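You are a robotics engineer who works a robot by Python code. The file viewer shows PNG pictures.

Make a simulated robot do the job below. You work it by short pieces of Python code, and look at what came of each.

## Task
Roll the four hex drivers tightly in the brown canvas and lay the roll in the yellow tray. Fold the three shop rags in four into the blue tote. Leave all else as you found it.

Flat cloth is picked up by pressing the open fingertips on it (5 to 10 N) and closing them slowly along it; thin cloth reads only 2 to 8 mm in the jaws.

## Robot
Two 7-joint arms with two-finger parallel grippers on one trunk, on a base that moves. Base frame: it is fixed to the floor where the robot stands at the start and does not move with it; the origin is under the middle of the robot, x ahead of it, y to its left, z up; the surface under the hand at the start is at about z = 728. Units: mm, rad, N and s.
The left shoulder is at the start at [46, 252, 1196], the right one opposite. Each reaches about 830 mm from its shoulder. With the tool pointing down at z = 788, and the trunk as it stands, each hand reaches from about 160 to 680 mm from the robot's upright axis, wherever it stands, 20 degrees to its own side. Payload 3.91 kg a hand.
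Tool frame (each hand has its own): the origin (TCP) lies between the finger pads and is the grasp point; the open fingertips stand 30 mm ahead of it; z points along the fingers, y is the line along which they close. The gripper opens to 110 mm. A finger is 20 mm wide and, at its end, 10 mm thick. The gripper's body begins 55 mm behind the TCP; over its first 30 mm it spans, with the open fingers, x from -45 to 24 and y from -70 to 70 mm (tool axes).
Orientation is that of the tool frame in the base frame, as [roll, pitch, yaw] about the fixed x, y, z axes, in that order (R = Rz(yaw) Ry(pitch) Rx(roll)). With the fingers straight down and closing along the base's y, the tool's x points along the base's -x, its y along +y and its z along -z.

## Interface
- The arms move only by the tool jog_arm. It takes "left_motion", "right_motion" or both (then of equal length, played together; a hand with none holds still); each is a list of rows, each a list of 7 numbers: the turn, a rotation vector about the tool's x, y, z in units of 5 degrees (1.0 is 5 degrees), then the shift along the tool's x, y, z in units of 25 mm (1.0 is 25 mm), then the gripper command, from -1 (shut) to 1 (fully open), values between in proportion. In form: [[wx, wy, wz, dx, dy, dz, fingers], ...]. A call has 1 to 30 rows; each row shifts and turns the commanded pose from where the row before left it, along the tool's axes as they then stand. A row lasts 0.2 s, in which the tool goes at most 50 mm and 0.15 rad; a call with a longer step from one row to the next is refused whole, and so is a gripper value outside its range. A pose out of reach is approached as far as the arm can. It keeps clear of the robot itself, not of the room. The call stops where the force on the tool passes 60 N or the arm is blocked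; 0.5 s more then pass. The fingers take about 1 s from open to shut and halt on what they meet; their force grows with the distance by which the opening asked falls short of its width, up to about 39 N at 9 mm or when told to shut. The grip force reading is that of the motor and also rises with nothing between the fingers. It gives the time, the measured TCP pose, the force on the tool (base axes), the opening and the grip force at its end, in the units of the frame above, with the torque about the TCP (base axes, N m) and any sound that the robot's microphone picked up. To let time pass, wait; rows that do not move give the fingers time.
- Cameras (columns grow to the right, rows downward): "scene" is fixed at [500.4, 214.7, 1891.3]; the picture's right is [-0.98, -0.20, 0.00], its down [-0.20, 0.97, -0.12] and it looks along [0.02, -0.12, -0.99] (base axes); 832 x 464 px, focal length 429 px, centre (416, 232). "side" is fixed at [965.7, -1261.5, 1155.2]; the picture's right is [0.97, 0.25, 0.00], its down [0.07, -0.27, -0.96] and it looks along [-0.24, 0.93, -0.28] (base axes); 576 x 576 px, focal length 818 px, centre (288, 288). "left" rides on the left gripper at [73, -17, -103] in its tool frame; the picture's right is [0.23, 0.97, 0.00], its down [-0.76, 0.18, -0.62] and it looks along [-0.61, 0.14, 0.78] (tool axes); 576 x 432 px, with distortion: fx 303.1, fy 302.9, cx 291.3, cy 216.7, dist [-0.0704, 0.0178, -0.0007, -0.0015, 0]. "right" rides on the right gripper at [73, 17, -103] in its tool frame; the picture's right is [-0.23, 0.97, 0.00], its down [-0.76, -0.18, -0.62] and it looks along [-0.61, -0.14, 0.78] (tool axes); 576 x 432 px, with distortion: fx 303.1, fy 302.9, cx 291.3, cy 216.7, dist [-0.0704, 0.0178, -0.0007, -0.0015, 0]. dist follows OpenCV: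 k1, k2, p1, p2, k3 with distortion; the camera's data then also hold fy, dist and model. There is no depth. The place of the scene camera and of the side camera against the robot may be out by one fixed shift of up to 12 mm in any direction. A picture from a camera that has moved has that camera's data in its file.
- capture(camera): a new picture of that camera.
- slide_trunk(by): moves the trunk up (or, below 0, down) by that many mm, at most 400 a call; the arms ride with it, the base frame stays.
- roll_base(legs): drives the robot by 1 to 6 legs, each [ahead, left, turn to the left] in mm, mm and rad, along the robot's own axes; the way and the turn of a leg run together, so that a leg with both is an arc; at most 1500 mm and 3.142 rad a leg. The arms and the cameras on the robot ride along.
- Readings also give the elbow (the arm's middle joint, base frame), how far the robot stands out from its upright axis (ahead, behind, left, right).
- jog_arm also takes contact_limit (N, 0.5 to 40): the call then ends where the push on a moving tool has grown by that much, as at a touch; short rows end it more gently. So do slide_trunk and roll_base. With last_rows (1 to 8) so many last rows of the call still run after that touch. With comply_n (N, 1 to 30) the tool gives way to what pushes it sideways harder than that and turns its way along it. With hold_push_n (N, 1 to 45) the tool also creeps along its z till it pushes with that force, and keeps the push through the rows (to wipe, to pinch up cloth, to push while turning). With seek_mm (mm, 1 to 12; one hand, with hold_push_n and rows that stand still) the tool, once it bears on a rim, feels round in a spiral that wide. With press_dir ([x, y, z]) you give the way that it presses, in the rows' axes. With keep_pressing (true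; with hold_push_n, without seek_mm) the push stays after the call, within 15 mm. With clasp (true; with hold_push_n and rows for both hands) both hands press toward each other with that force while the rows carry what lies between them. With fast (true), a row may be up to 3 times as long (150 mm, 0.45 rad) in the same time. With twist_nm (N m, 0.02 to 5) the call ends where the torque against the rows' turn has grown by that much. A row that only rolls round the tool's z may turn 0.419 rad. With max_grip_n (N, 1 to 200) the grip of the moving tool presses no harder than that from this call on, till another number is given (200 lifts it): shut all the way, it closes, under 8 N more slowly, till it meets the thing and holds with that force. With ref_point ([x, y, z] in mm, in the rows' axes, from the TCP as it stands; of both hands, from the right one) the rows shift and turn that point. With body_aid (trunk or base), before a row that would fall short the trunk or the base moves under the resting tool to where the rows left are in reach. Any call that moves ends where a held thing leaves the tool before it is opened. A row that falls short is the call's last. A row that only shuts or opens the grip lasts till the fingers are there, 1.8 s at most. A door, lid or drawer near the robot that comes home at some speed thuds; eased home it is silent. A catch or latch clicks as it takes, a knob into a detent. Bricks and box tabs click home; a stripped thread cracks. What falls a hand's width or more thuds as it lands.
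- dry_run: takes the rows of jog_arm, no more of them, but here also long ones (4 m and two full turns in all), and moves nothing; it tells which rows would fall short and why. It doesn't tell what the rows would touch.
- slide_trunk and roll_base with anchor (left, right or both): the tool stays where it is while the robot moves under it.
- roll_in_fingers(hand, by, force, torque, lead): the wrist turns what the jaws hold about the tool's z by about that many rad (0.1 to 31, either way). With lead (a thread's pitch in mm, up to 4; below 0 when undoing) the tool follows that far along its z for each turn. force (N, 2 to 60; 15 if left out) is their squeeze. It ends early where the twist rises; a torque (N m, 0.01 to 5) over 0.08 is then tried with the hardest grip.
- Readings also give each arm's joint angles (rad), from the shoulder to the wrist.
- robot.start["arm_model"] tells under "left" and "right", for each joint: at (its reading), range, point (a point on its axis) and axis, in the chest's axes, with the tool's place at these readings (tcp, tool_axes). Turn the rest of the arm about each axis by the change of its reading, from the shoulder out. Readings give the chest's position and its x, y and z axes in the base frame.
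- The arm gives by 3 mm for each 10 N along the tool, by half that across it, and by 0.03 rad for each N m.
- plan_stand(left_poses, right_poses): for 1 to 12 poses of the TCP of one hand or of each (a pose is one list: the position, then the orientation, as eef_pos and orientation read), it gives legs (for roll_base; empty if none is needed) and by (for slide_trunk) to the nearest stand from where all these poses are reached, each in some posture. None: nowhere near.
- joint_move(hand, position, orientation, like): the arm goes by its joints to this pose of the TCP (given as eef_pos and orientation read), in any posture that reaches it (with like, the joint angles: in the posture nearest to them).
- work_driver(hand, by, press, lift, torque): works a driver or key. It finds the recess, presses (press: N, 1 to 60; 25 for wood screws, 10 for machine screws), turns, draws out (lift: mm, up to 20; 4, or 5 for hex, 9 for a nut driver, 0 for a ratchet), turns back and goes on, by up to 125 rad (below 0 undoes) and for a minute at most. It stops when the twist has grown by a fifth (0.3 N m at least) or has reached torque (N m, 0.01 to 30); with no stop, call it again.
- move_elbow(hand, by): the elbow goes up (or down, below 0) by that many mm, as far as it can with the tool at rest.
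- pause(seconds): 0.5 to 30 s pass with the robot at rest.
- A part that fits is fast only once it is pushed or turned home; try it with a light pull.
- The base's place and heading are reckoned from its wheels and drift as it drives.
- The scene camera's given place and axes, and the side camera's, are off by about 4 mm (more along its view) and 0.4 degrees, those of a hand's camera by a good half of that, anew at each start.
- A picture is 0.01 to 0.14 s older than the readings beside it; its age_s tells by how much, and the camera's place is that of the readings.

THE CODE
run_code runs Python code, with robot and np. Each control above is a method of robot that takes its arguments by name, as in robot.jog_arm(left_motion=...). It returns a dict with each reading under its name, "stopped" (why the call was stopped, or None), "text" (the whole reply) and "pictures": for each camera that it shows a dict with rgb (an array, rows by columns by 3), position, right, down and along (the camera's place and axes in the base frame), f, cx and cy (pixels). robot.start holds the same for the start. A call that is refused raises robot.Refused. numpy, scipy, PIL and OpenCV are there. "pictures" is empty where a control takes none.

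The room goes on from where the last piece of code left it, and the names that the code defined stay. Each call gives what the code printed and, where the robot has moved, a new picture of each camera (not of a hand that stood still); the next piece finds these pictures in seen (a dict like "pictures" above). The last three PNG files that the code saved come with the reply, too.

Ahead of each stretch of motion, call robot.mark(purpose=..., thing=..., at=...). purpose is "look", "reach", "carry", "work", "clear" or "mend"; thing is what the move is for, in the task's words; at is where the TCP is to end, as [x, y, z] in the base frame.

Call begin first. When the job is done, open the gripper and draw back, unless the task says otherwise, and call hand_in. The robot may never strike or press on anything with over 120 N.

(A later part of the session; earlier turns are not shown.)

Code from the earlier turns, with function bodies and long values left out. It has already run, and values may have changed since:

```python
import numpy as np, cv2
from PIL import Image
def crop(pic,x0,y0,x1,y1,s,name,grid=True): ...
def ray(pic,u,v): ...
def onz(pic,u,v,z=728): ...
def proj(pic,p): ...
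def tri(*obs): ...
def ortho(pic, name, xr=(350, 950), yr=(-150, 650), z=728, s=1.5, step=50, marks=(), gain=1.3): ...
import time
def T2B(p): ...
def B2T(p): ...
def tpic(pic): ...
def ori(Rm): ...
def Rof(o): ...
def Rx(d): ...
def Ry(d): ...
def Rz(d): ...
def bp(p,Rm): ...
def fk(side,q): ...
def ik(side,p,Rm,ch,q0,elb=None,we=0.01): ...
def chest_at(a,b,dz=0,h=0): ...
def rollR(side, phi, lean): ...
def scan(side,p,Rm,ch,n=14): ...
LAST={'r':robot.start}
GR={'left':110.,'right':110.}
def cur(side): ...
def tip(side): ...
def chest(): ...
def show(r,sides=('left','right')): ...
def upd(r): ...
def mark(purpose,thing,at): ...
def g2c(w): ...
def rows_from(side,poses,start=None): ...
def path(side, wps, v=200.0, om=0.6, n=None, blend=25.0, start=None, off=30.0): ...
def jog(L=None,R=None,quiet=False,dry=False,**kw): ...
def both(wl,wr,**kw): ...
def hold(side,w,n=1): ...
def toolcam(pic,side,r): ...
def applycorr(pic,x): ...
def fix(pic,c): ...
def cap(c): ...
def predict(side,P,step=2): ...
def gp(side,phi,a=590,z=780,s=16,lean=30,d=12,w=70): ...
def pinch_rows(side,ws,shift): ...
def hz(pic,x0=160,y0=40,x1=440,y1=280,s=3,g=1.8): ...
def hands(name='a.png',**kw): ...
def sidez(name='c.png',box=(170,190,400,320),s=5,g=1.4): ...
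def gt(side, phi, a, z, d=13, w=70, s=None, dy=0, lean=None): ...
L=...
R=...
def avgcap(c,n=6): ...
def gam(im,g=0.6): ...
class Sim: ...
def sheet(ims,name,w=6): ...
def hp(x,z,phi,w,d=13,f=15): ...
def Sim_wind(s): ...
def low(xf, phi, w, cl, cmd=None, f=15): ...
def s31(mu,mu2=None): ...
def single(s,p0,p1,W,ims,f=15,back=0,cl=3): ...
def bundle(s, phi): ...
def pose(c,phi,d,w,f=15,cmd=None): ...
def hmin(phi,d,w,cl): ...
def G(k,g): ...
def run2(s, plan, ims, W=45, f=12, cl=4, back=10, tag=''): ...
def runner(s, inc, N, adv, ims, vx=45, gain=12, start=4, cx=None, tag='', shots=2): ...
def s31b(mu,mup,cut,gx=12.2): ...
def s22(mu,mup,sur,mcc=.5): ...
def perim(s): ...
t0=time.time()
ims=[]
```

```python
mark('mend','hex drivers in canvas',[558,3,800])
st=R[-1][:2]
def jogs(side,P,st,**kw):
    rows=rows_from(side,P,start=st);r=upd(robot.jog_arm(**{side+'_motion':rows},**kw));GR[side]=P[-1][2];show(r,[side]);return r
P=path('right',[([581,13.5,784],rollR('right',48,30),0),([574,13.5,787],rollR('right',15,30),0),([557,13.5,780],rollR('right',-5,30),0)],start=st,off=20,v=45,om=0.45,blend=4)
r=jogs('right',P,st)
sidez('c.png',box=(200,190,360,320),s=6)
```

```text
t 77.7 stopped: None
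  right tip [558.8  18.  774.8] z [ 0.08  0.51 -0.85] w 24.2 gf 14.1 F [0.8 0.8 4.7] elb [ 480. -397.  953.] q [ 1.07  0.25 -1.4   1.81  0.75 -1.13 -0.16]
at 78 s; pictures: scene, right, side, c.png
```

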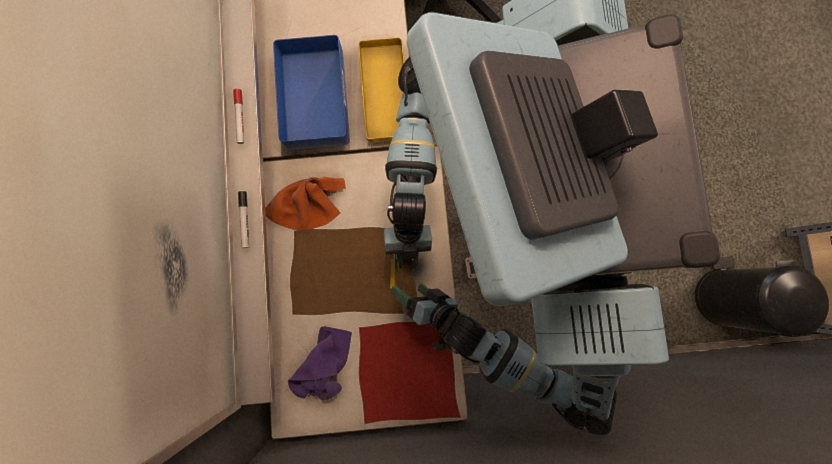

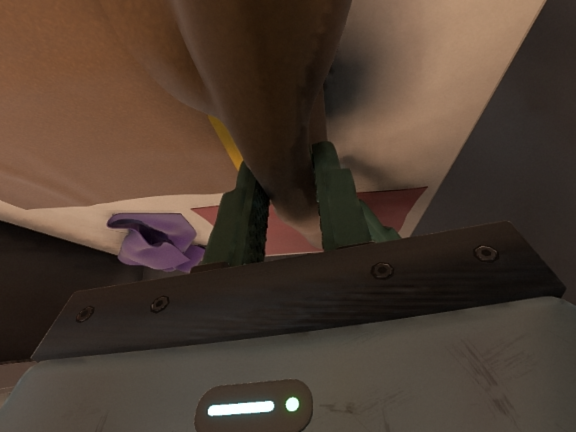

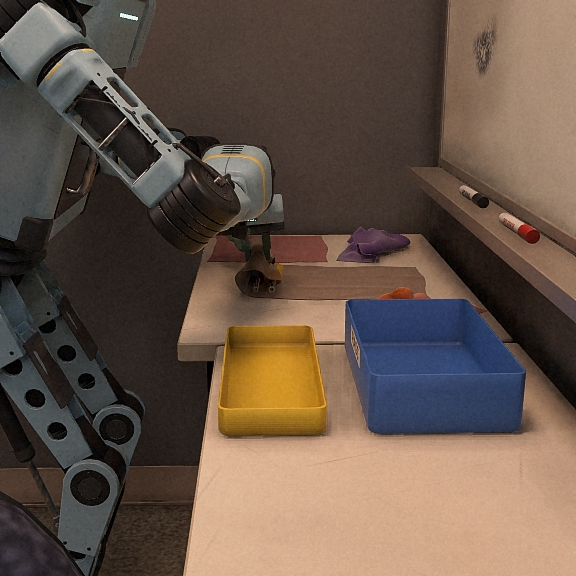

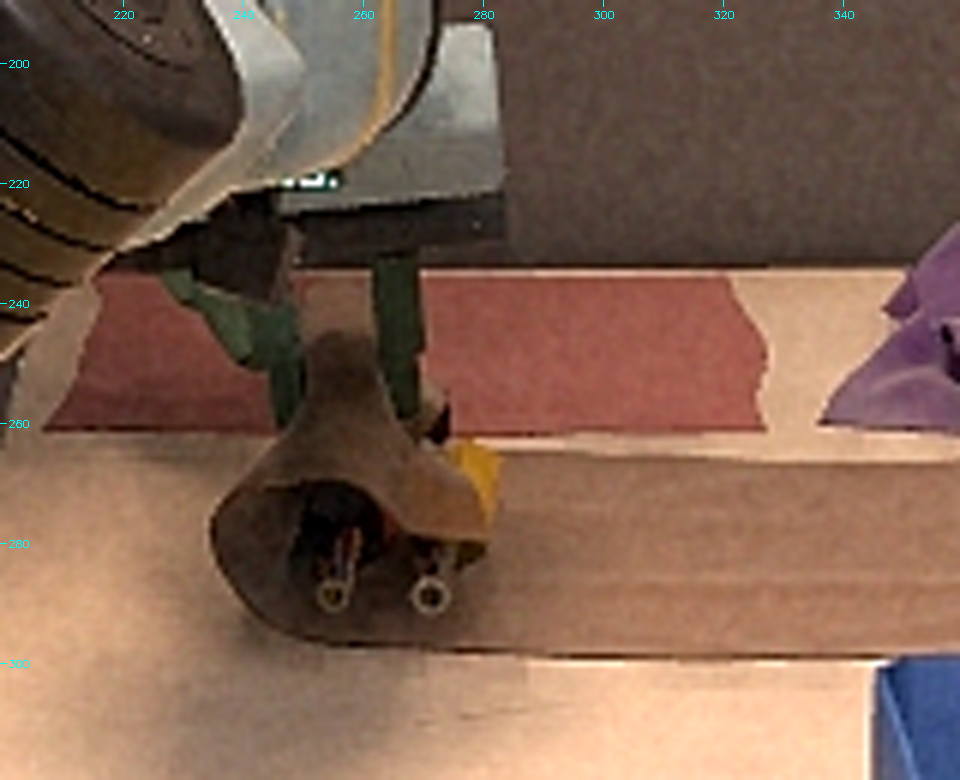

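```python
def look(sbox=(225,235,305,310),ss=10,sc=((480,700),(-120,200)),lbox=(40,0,440,300),rbox=(100,0,500,300)):
    q=avgcap('side');q['rgb']=gam(q['rgb']);crop(q,*sbox,ss,'a.png')
    l=avgcap('left',4);rr=avgcap('right',4)
    Image.fromarray(np.hstack([cv2.resize(gam(x['rgb'][b[1]:b[3],b[0]:b[2]],.7),None,fx=2,fy=2,interpolation=cv2.INTER_CUBIC) for x,b in ((l,lbox),(rr,rbox))])).save('b.png')
    q=avgcap('scene');q['rgb']=gam(q['rgb'],0.8);ortho(q,'c.png',xr=sc[0],yr=sc[1],z=738,s=2.5,step=20,gain=1)
look()
```

```text
at 78 s; pictures: a.png, b.png, c.png
```

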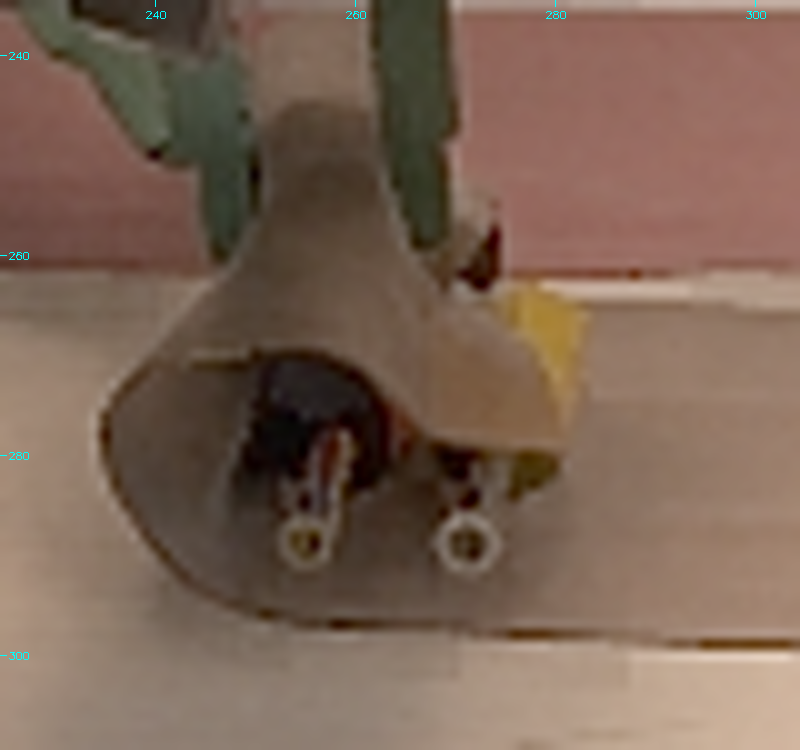

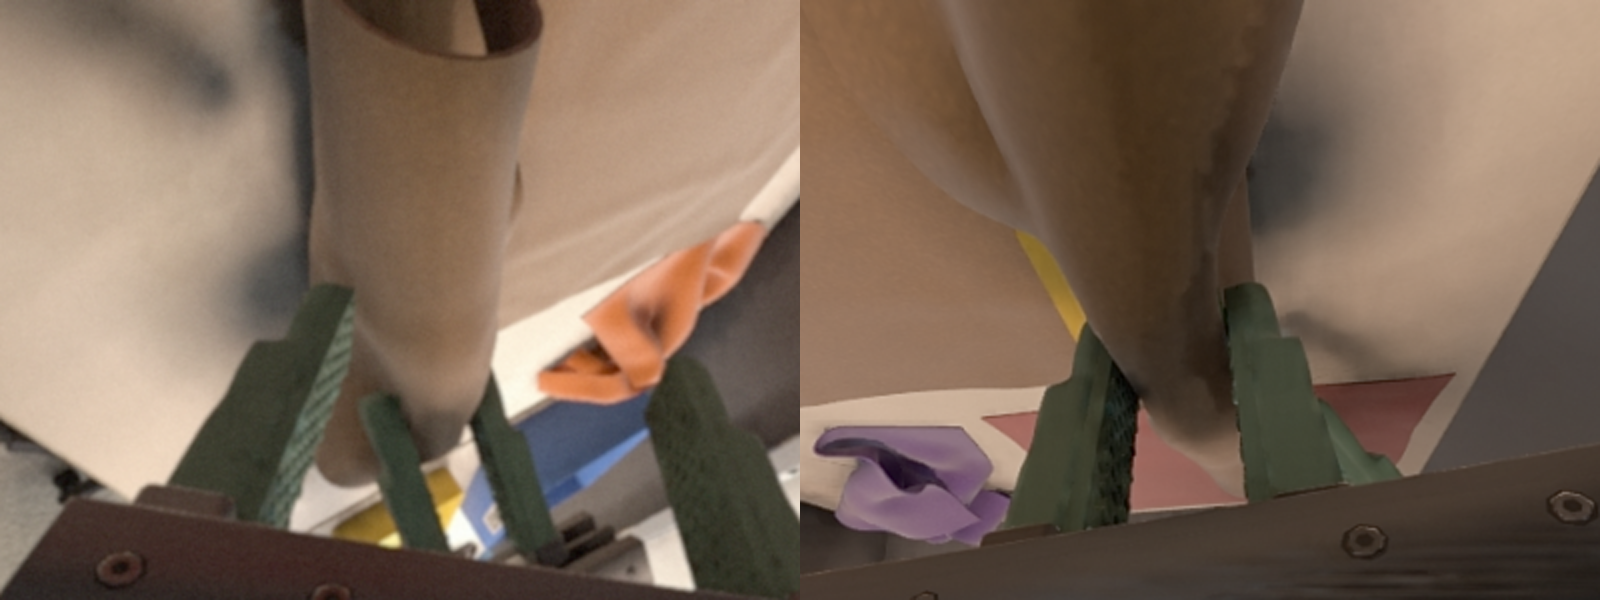

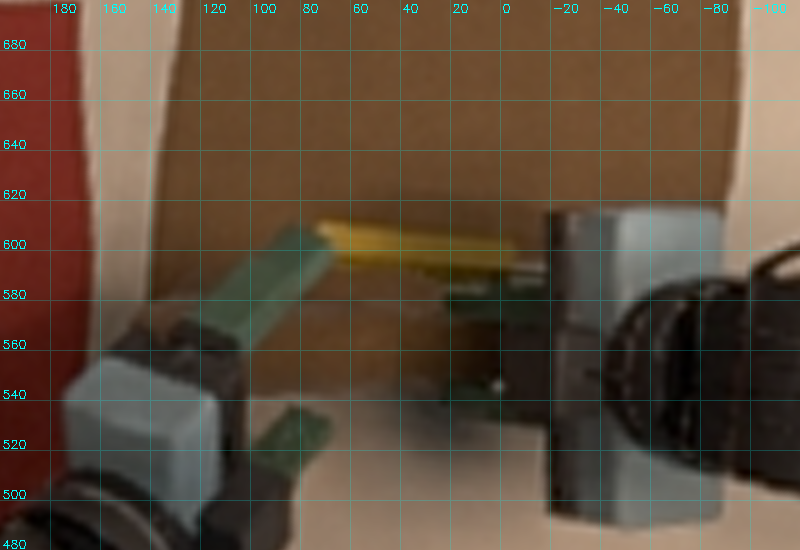

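```python
q=avgcap('side',24);im=q['rgb'][255:300,232:285]
im=gam(im*3.2,0.8);im=cv2.resize(im,None,fx=16,fy=16,interpolation=cv2.INTER_CUBIC)
for nm,p in dict(z740=(560,-22,739.5),z760=(560,-22,760.5),z782=(560,-22,782)).items():
    u,v=proj(q,np.array(p)+[1.5,0,0]);cv2.drawMarker(im,(int((u-232+.5)*16),int((v-255+.5)*16)),(0,255,255),cv2.MARKER_CROSS,12,1)
Image.fromarray(im).save('a.png')
print(proj(q,[612,-20,760.5]),proj(q,[612,2,739.5]),proj(q,[612,-61,739.5]))
l=avgcap('left',8);Image.fromarray(cv2.resize(gam(l['rgb'][0:120,160:340],.6),None,fx=4,fy=4,interpolation=cv2.INTER_CUBIC)).save('b.png')
```

```text
[287.76826521 270.07258969] [287.51691624 277.80013193] [288.25850212 287.2214566 ]
at 78 s; pictures: a.png, b.png
```

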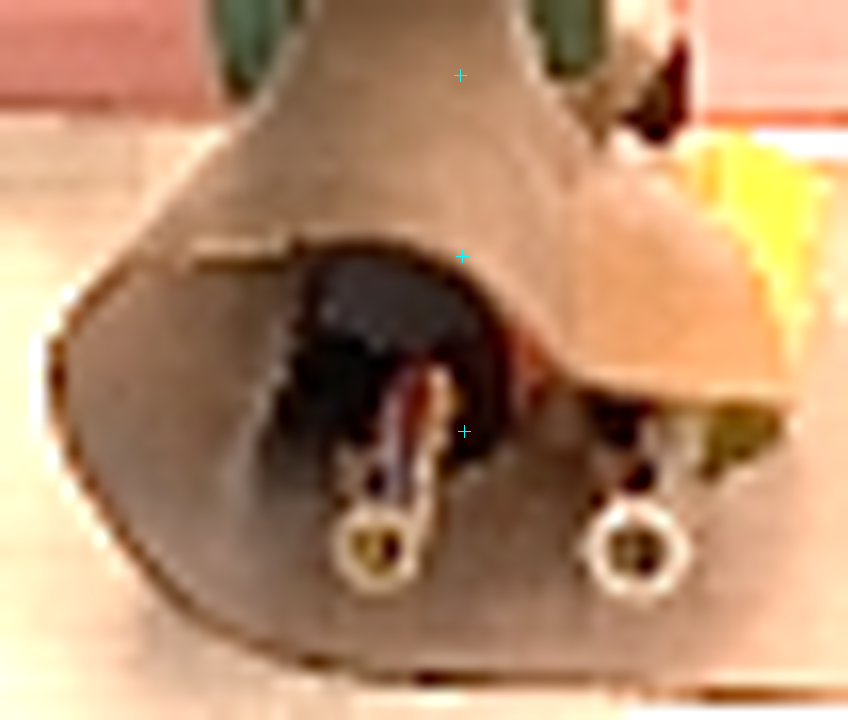

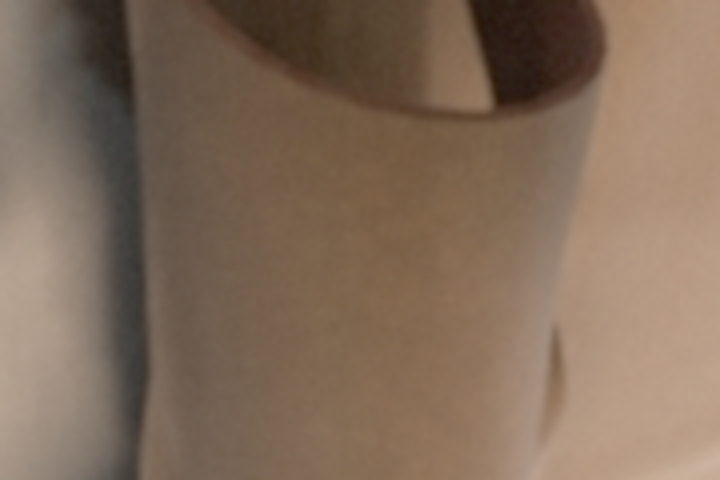

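```python
mark('mend','hex driver (green) and canvas end',[515,3,795])
st=P[-1][:2]
P=path('right',[([555,13.5,790],rollR('right',-8,30),0),([520,13.5,783],rollR('right',-20,30),0),([514,13.5,772],rollR('right',-20,30),0)],start=st,off=20,v=40,om=0.4,blend=4)
jog(R=P,dry=True)
r=jogs('right',P,st)
look(sbox=(205,235,295,310),sc=((440,660),(-120,200)))
```

```text
dry 9 every row is in reach
t 80.3 stopped: None
  right tip [523.3  17.9 766.9] z [ 0.32  0.51 -0.8 ] w 27.3 gf 17.4 F [11.   1.4  3.7] elb [ 448. -402.  928.] q [ 0.96  0.27 -1.52  1.96  0.25 -1.17  0.02]
at 81 s; pictures: scene, right, left, side, a.png, b.png, c.png
```

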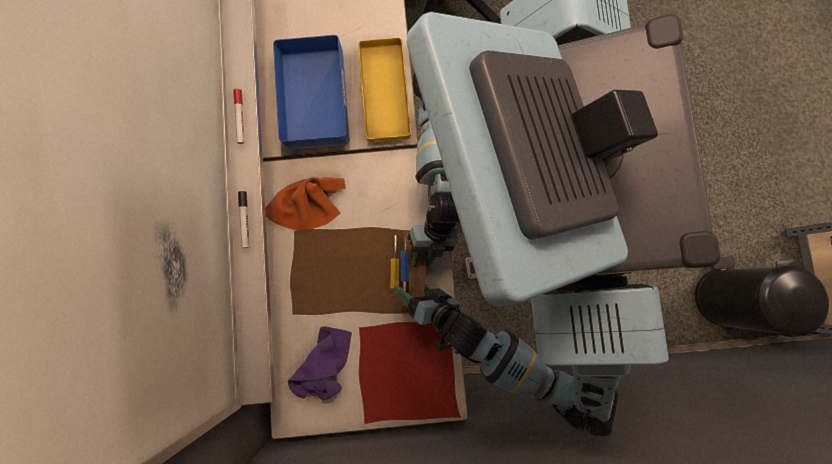

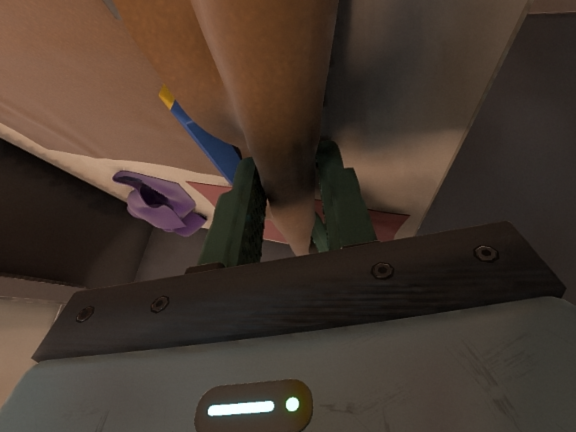

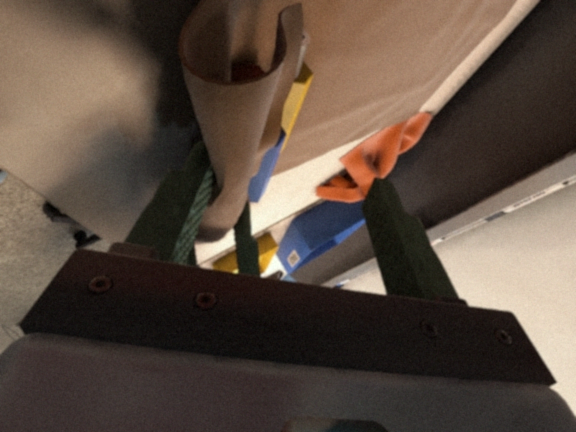

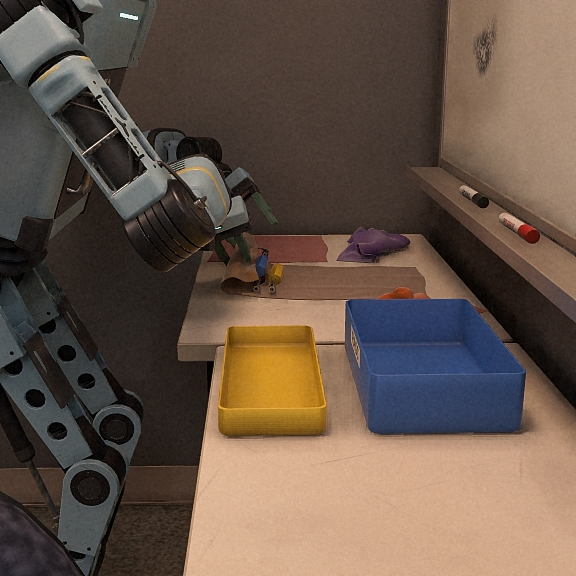

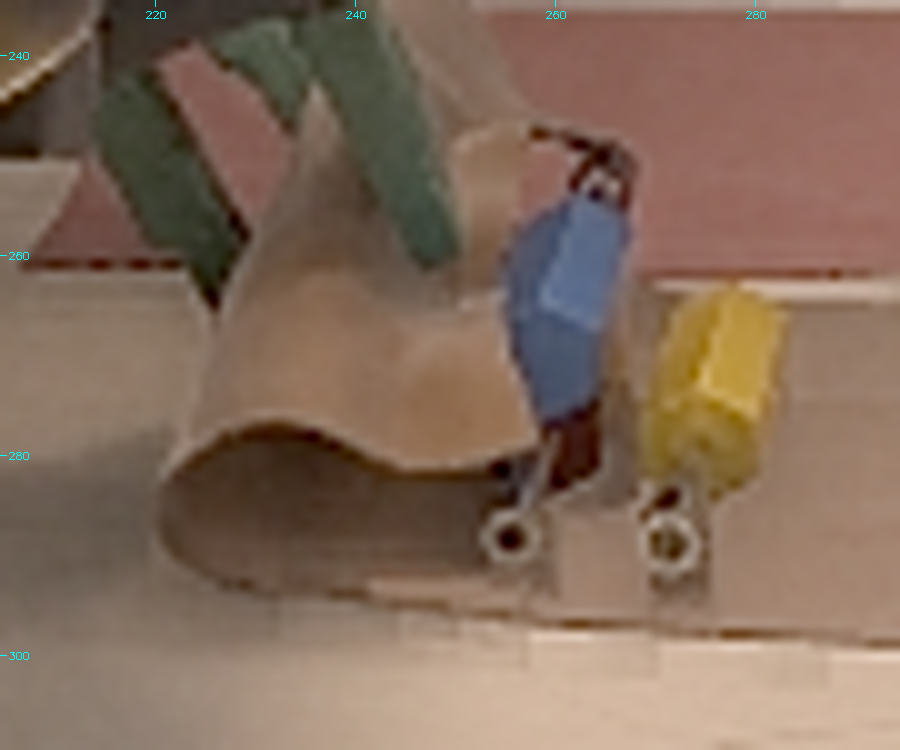

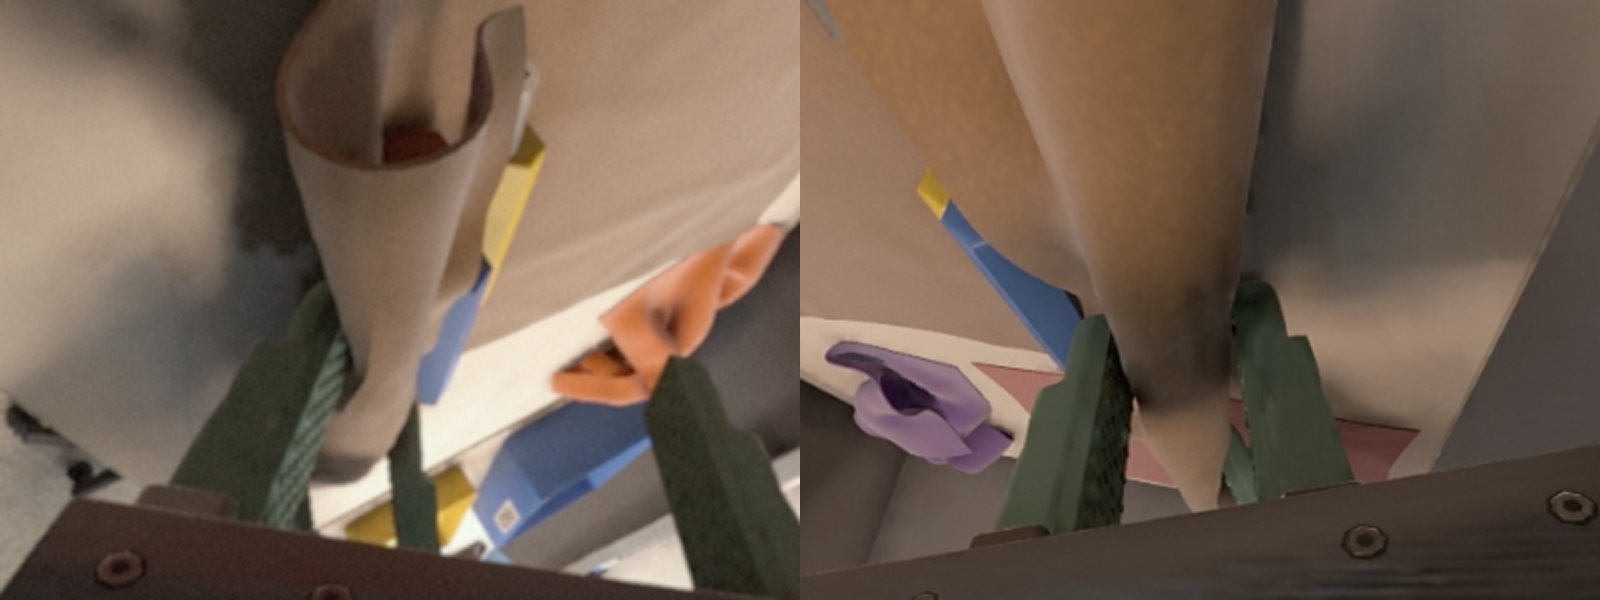

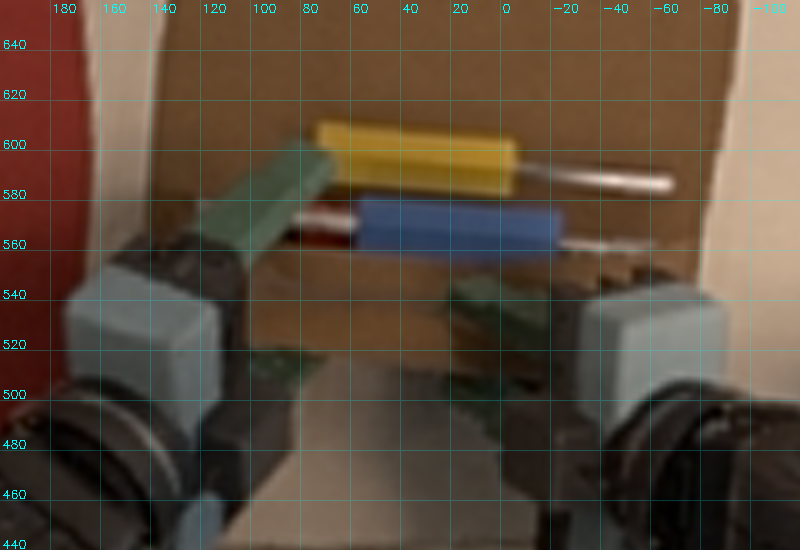

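```python
show(LAST['r']);print(LAST['r']['text'][-600:])
```

```text
t 80.3 stopped: None
  left tip [559.5  78.2 804.7] z [ 0.54 -0.5  -0.68] w 76.2 gf 5.0 F [-10.4  -0.9  -5. ] elb [186. 362. 940.] q [-0.03  0.68 -0.28  2.34  0.58 -0.88 -1.16]
  right tip [523.3  17.9 766.9] z [ 0.32  0.51 -0.8 ] w 27.3 gf 17.4 F [11.   1.4  3.7] elb [ 448. -402.  928.] q [ 0.96  0.27 -1.52  1.96  0.25 -1.17  0.02]
, 790.9]
right_orientation: [-2.723, 0.506, -1.109]
right_ft_force: [10.2, 4.4, 3.7]
right_torque: [0.32, -0.09, -0.72]
right_gripper_width: 27.3
right_finger_force: 17.4
right_joint angles: [0.958, 0.267, -1.525, 1.963, 0.25, -1.168, 0.017]
right_elbow: [541.0, -263.0, 927.9]
right joints allow a turn about the tool's z of: [2.094, -3.316]
trunk travel left (down, up): [-454.0, 60.0]
robot x, y, heading: [226.7, -27.7, 0.282]
stands out: [390.0, 280.0, 530.0, 370.0]
chest position: [255.2, -22.0, 1203.4]
chest axes: [[0.9032, 0.2591, -0.3422], [-0.2757, 0.9612, 0.0], [0.3289, 0.0943, 0.9396]]
at 81 s; pictures: none, as the robot has not moved
```

```python
def swivel(side,p,Rm,q0=None):
    ch=chest();q0=np.array(LAST['r'][side+'_joint angles']) if q0 is None else q0
    sg=1 if side=='left' else -1;sh=ch[0]+ch[1]@np.array([20,252*sg,0])
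    for db in (40,100,160,220):
        q,e,pts=ik(side,p,Rm,ch,q0,elb=sh+np.array([100,sg*db,-300]),we=0.1);print('  ',q.round(2),round(e,1),pts[3].round(),pts[5].round())
stL=L[-1][:2] if False else (gt('left',-40,590,772,d=-50)[0]-30*rollR('left',-40,30)[:,2],rollR('left',-40,30))
PL=path('left',[([552,90,832],rollR('left',-32,30),77),([560,150,835],rollR('left',-12,38),50),([550,185,805],rollR('left',0,45),36)],start=stL,v=70,om=0.5,blend=8)
predict('left',PL,1);swivel('left',*PL[-1][:2])
```

```text
left elbow b [364. 373. 383. 395. 405. 412. 418. 421. 421. 421. 420. 419. 419.] end [253. 419. 985.] max err 0.0 q [ 0.18  0.9  -0.1   1.92  1.61 -1.33 -1.34]
   [ 0.27  0.29  0.35  1.92  1.16 -1.98 -1.46] 1.2 [263. 264. 879.] [551. 340. 960.]
   [ 0.28  0.29  0.34  1.92  1.17 -1.98 -1.46] 1.0 [263. 266. 880.] [551. 341. 961.]
   [ 0.24  0.4   0.27  1.92  1.26 -1.87 -1.41] 1.5 [254. 297. 892.] [552. 341. 961.]
   [ 0.19  0.62  0.12  1.92  1.42 -1.64 -1.36] 1.6 [246. 356. 926.] [552. 340. 961.]
at 81 s; pictures: none, as the robot has not moved
```

```python
mark('mend','brown canvas (left corner)',[550,200,830])
r=upd(robot.move_elbow(hand='left',by=-55));show(r)
E=predict('left',PL,1)
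if E[:,1].max()<350:
    rows=rows_from('left',PL,start=stL)
    r=upd(robot.jog_arm(left_motion=rows[:6]));show(r)
    if B2T(r['left_elbow'])[1]<340:
        r=upd(robot.jog_arm(left_motion=rows[6:]));GR['left']=36;show(r)
```

```text
t 81.9 stopped: None
  left tip [559.7  78.1 805.2] z [ 0.54 -0.51 -0.68] w 76.2 gf 5.7 F [-10.7  -1.2  -4.9] elb [140. 211. 887.] q [-0.1   0.15  0.03  2.34  0.66 -1.22 -1.7 ]
  right tip [523.6  17.4 766.6] z [ 0.32  0.51 -0.8 ] w 27.8 gf 16.8 F [11.2  1.9  3.7] elb [ 446. -402.  927.] q [ 0.96  0.26 -1.52  1.96  0.24 -1.18  0.02]
left elbow b [210. 216. 225. 237. 248. 258. 268. 275. 280. 284. 288. 290. 290.] end [254. 290. 889.] max err 0.0 q [ 0.24  0.37  0.29  1.92  1.24 -1.89 -1.42]
t 83.8 stopped: None
  left tip [557.3 129.8 834. ] z [ 0.27 -0.58 -0.77] w 59.8 gf 0.0 F [ 0.1  0.6 -0.4] elb [215. 258. 880.] q [ 0.13  0.28  0.2   2.28  0.97 -1.69 -1.44]
  right tip [517.4  18.1 763.7] z [ 0.3   0.5  -0.81] w 24.2 gf 14.4 F [ 0.2  0.4 -0.9] elb [ 449. -401.  929.] q [ 0.97  0.26 -1.54  1.96  0.28 -1.18 -0.  ]
t 85.6 stopped: None
  left tip [550.1 185.9 805.5] z [ 0.   -0.71 -0.7 ] w 34.8 gf 0.0 F [0.1 0.7 0.1] elb [245. 335. 912.] q [ 0.2   0.53  0.18  1.92  1.37 -1.72 -1.38]
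  right tip [517.4  18.  763.7] z [ 0.3   0.5  -0.81] w 24.2 gf 14.5 F [ 0.   0.4 -0.9] elb [ 449. -401.  929.] q [ 0.97  0.26 -1.54  1.96  0.28 -1.18 -0.  ]
at 86 s; pictures: scene, right, left, side
```

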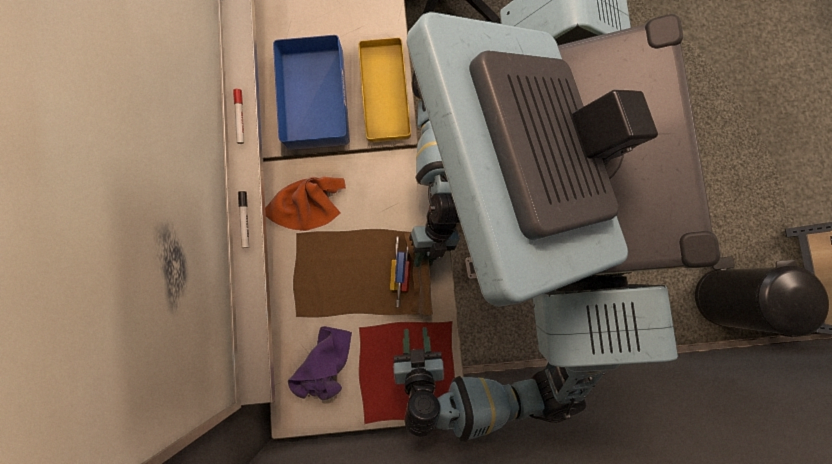

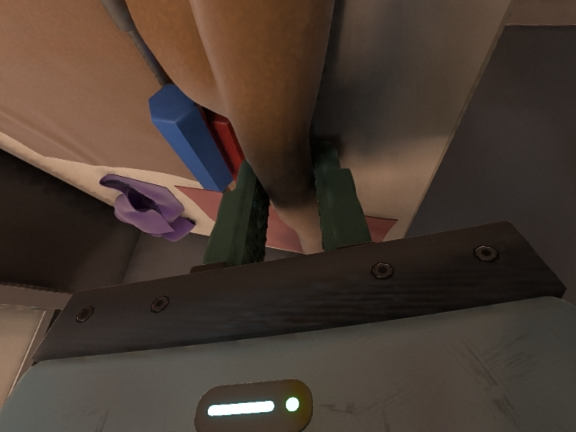

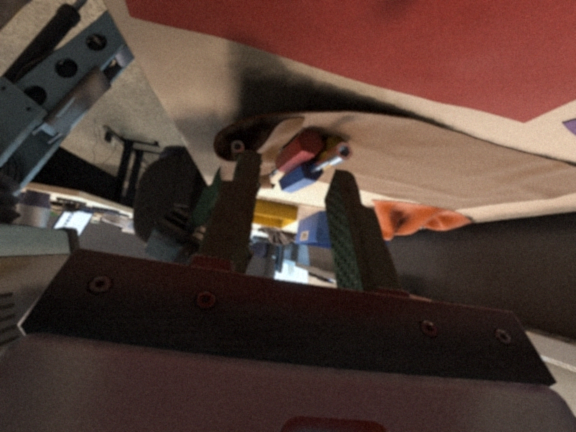

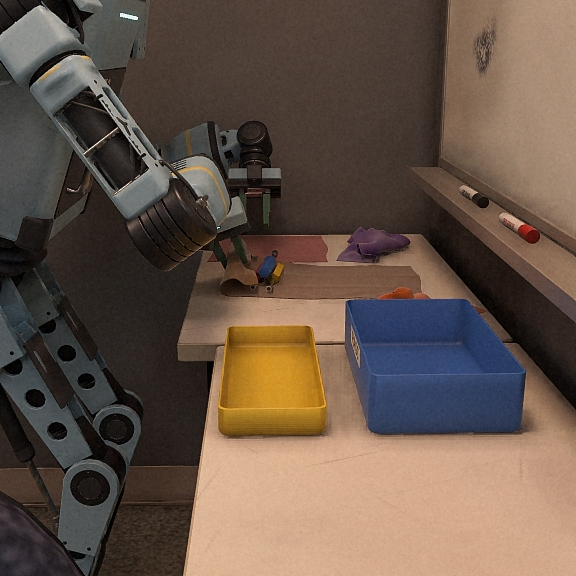

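```python
look(sbox=(205,235,295,310),sc=((440,660),(-120,200)),lbox=(100,0,500,300))
l=avgcap('left',8);l['rgb']=gam(l['rgb'],.55);crop(l,200,90,370,210,6,'b.png')
```

```text
at 86 s; pictures: a.png, c.png, b.png
```

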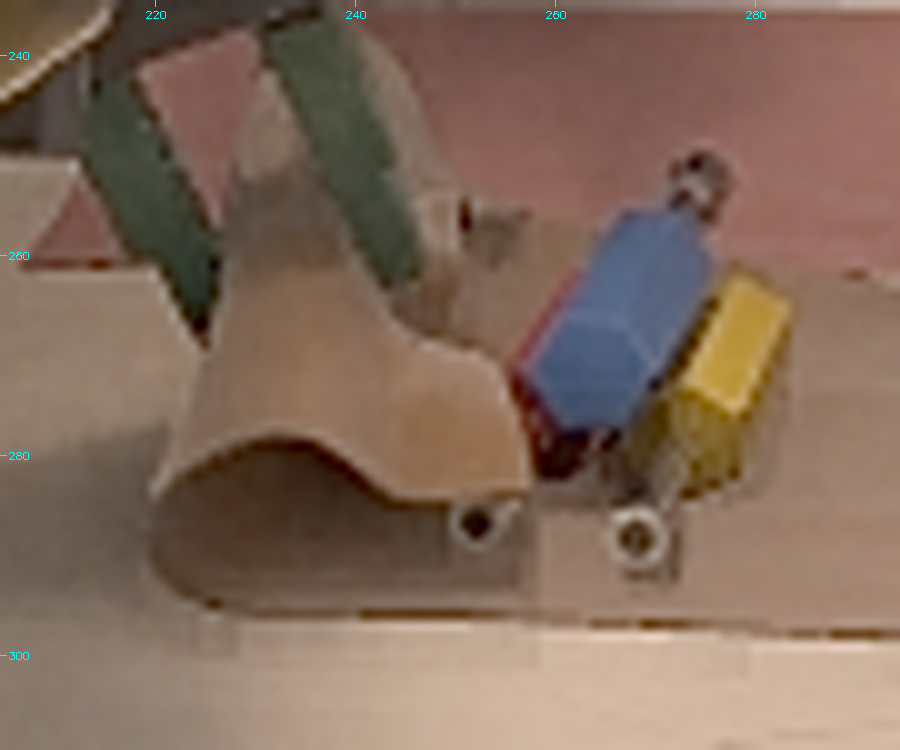

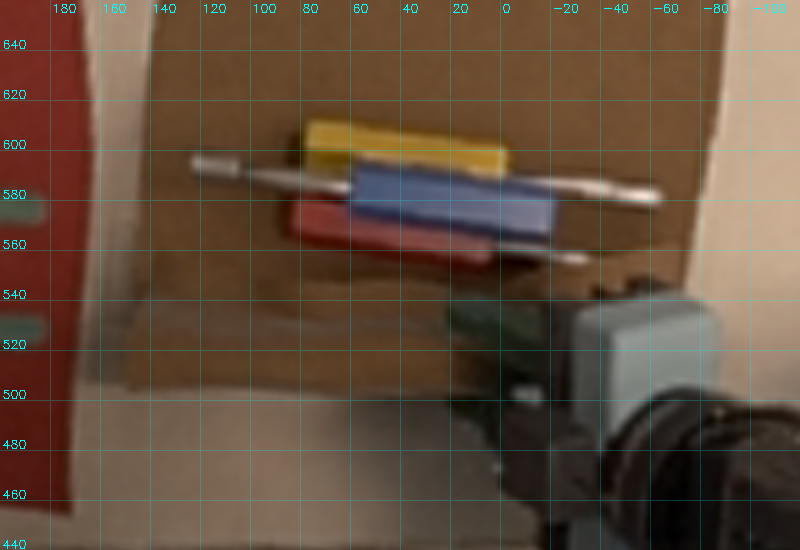

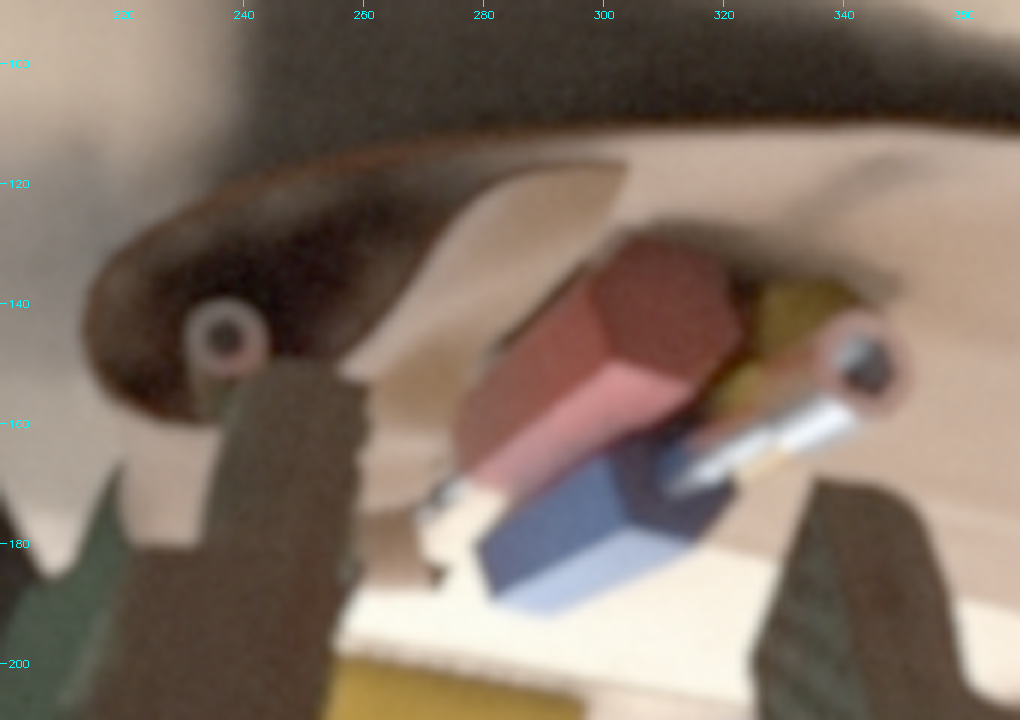

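```python
sc=avgcap('scene')
raw=ortho(sc,'a.png',xr=(480,900),yr=(-140,200),z=729,s=2,step=50)
mark('mend','hex drivers (red, yellow)',[586,90,820])
RLa=Rz(-7)@rollR('left',0,12)
L=path('left',[([570,130,808],Rz(-3)@rollR('left',0,28),60),([588,82,787],RLa,74)],v=110,om=0.6)
E=predict('left',L)
if E[:,1].max()<350:
    r=jog(L=L)
    Lt=avgcap('left',4);Lt['rgb']=gam(Lt['rgb'],.7);ortho(Lt,'b.png',xr=(490,650),yr=(-40,180),z=743,s=4,step=20,gain=1)
```

```text
left elbow b [334. 322. 301. 280. 280.] end [347. 280. 897.] max err 0.0 q [ 0.55  0.4  -0.43  2.03  0.69 -1.9  -1.02]
t 87.6 stopped: None
  left tip [588.3  82.3 785.4] z [-0.03 -0.2  -0.98] w 74.9 gf 0.0 F [-0.4  0.8 -0.2] elb [361. 308. 916.] q [ 0.61  0.51 -0.54  2.02  0.79 -1.82 -0.92]
at 88 s; pictures: scene, left, side, a.png, b.png
```

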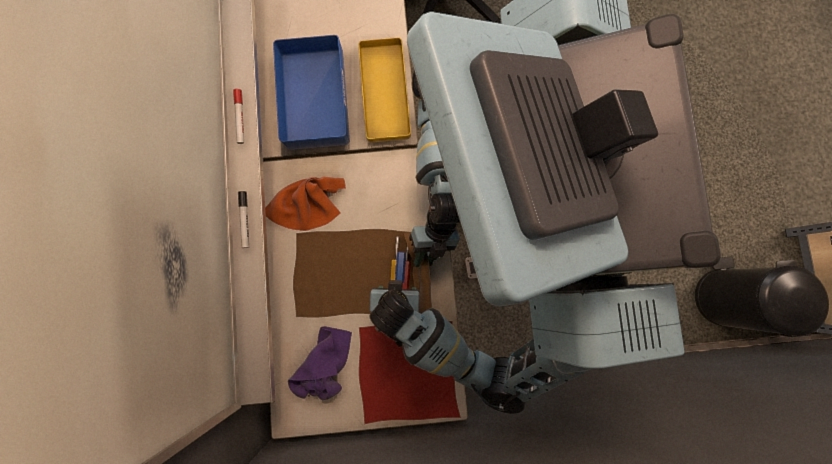

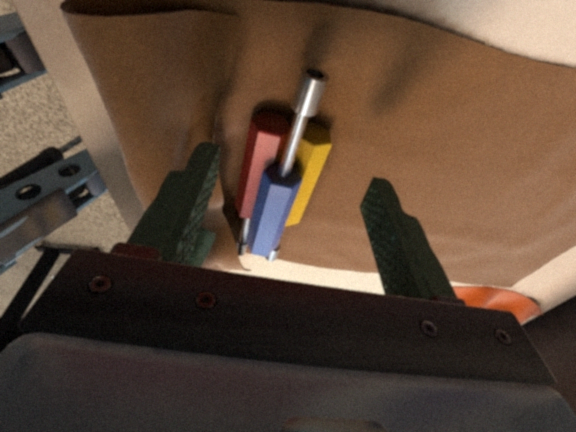

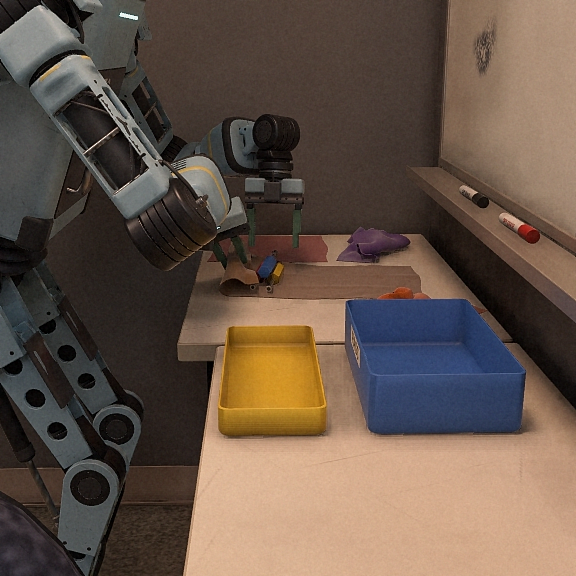

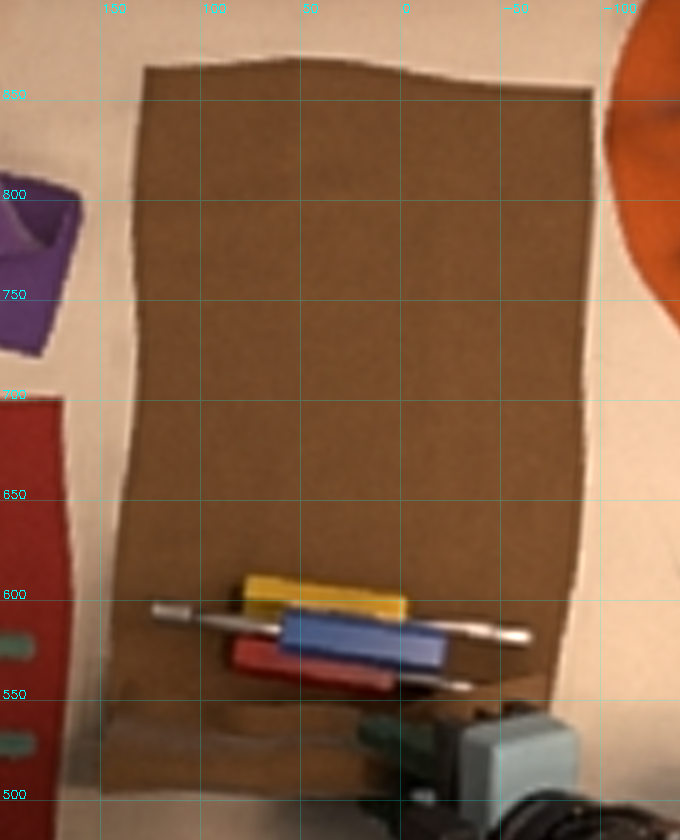

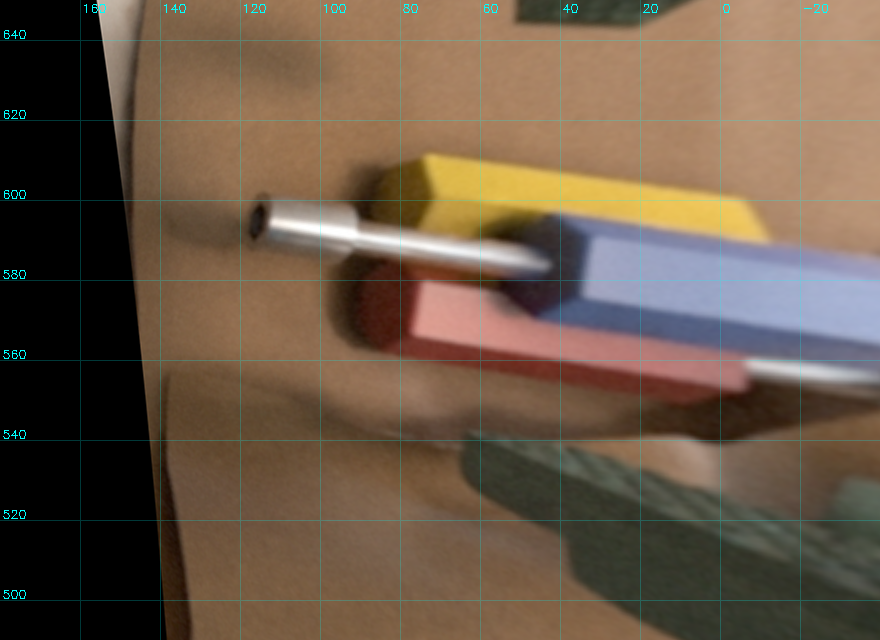

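```python
RLa=Rz(-8.3)@rollR('left',0,12);RLb=Rz(-3.5)@rollR('left',0,12)
mark('mend','hex drivers (red, yellow)',[586,77,766])
r=jog(L=path('left',[([586,76,762],RLa,60),([585.3,71,737.5],RLa,59)],v=45,blend=4),quiet=True)
r=jog(L=hold('left',0),max_grip_n=10)
r=jog(L=path('left',[([583,71.3,738.5],RLb,0)],n=5))
r=jog(L=hold('left',57),quiet=True)
r=jog(L=path('left',[([583.3,77,765],RLb,57),([583.5,80,780],RLb,34)],v=50,blend=3))
Lt=avgcap('left',4);Lt['rgb']=gam(Lt['rgb'],.7);ortho(Lt,'b.png',xr=(520,650),yr=(-40,180),z=744,s=4,step=20,gain=1);ortho(Lt,'a.png',xr=(520,650),yr=(-40,180),z=765,s=4,step=20,gain=1)
sidez('c.png',box=(205,225,305,310),s=8)
```

```text
t 94.8 stopped: None
  left tip [585.8  70.6 738.5] z [-0.03 -0.21 -0.98] w 46.0 gf 7.5 F [ 0.4  0.8 -0.1] elb [349. 302. 908.] q [ 0.57  0.49 -0.6   1.92  0.72 -1.69 -0.98]
t 96.6 stopped: None
  left tip [583.4  71.5 738.5] z [-0.02 -0.21 -0.98] w 46.0 gf 7.0 F [0.1 0.7 0.2] elb [343. 300. 905.] q [ 0.55  0.48 -0.58  1.94  0.7  -1.69 -0.9 ]
t 99.2 stopped: None
  left tip [583.8  80.1 779.7] z [-0.01 -0.21 -0.98] w 41.9 gf 0.1 F [ 0.   0.5 -0.2] elb [352. 310. 913.] q [ 0.58  0.51 -0.54  2.04  0.76 -1.78 -0.87]
at 99 s; pictures: scene, left, side, b.png, a.png, c.png
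```

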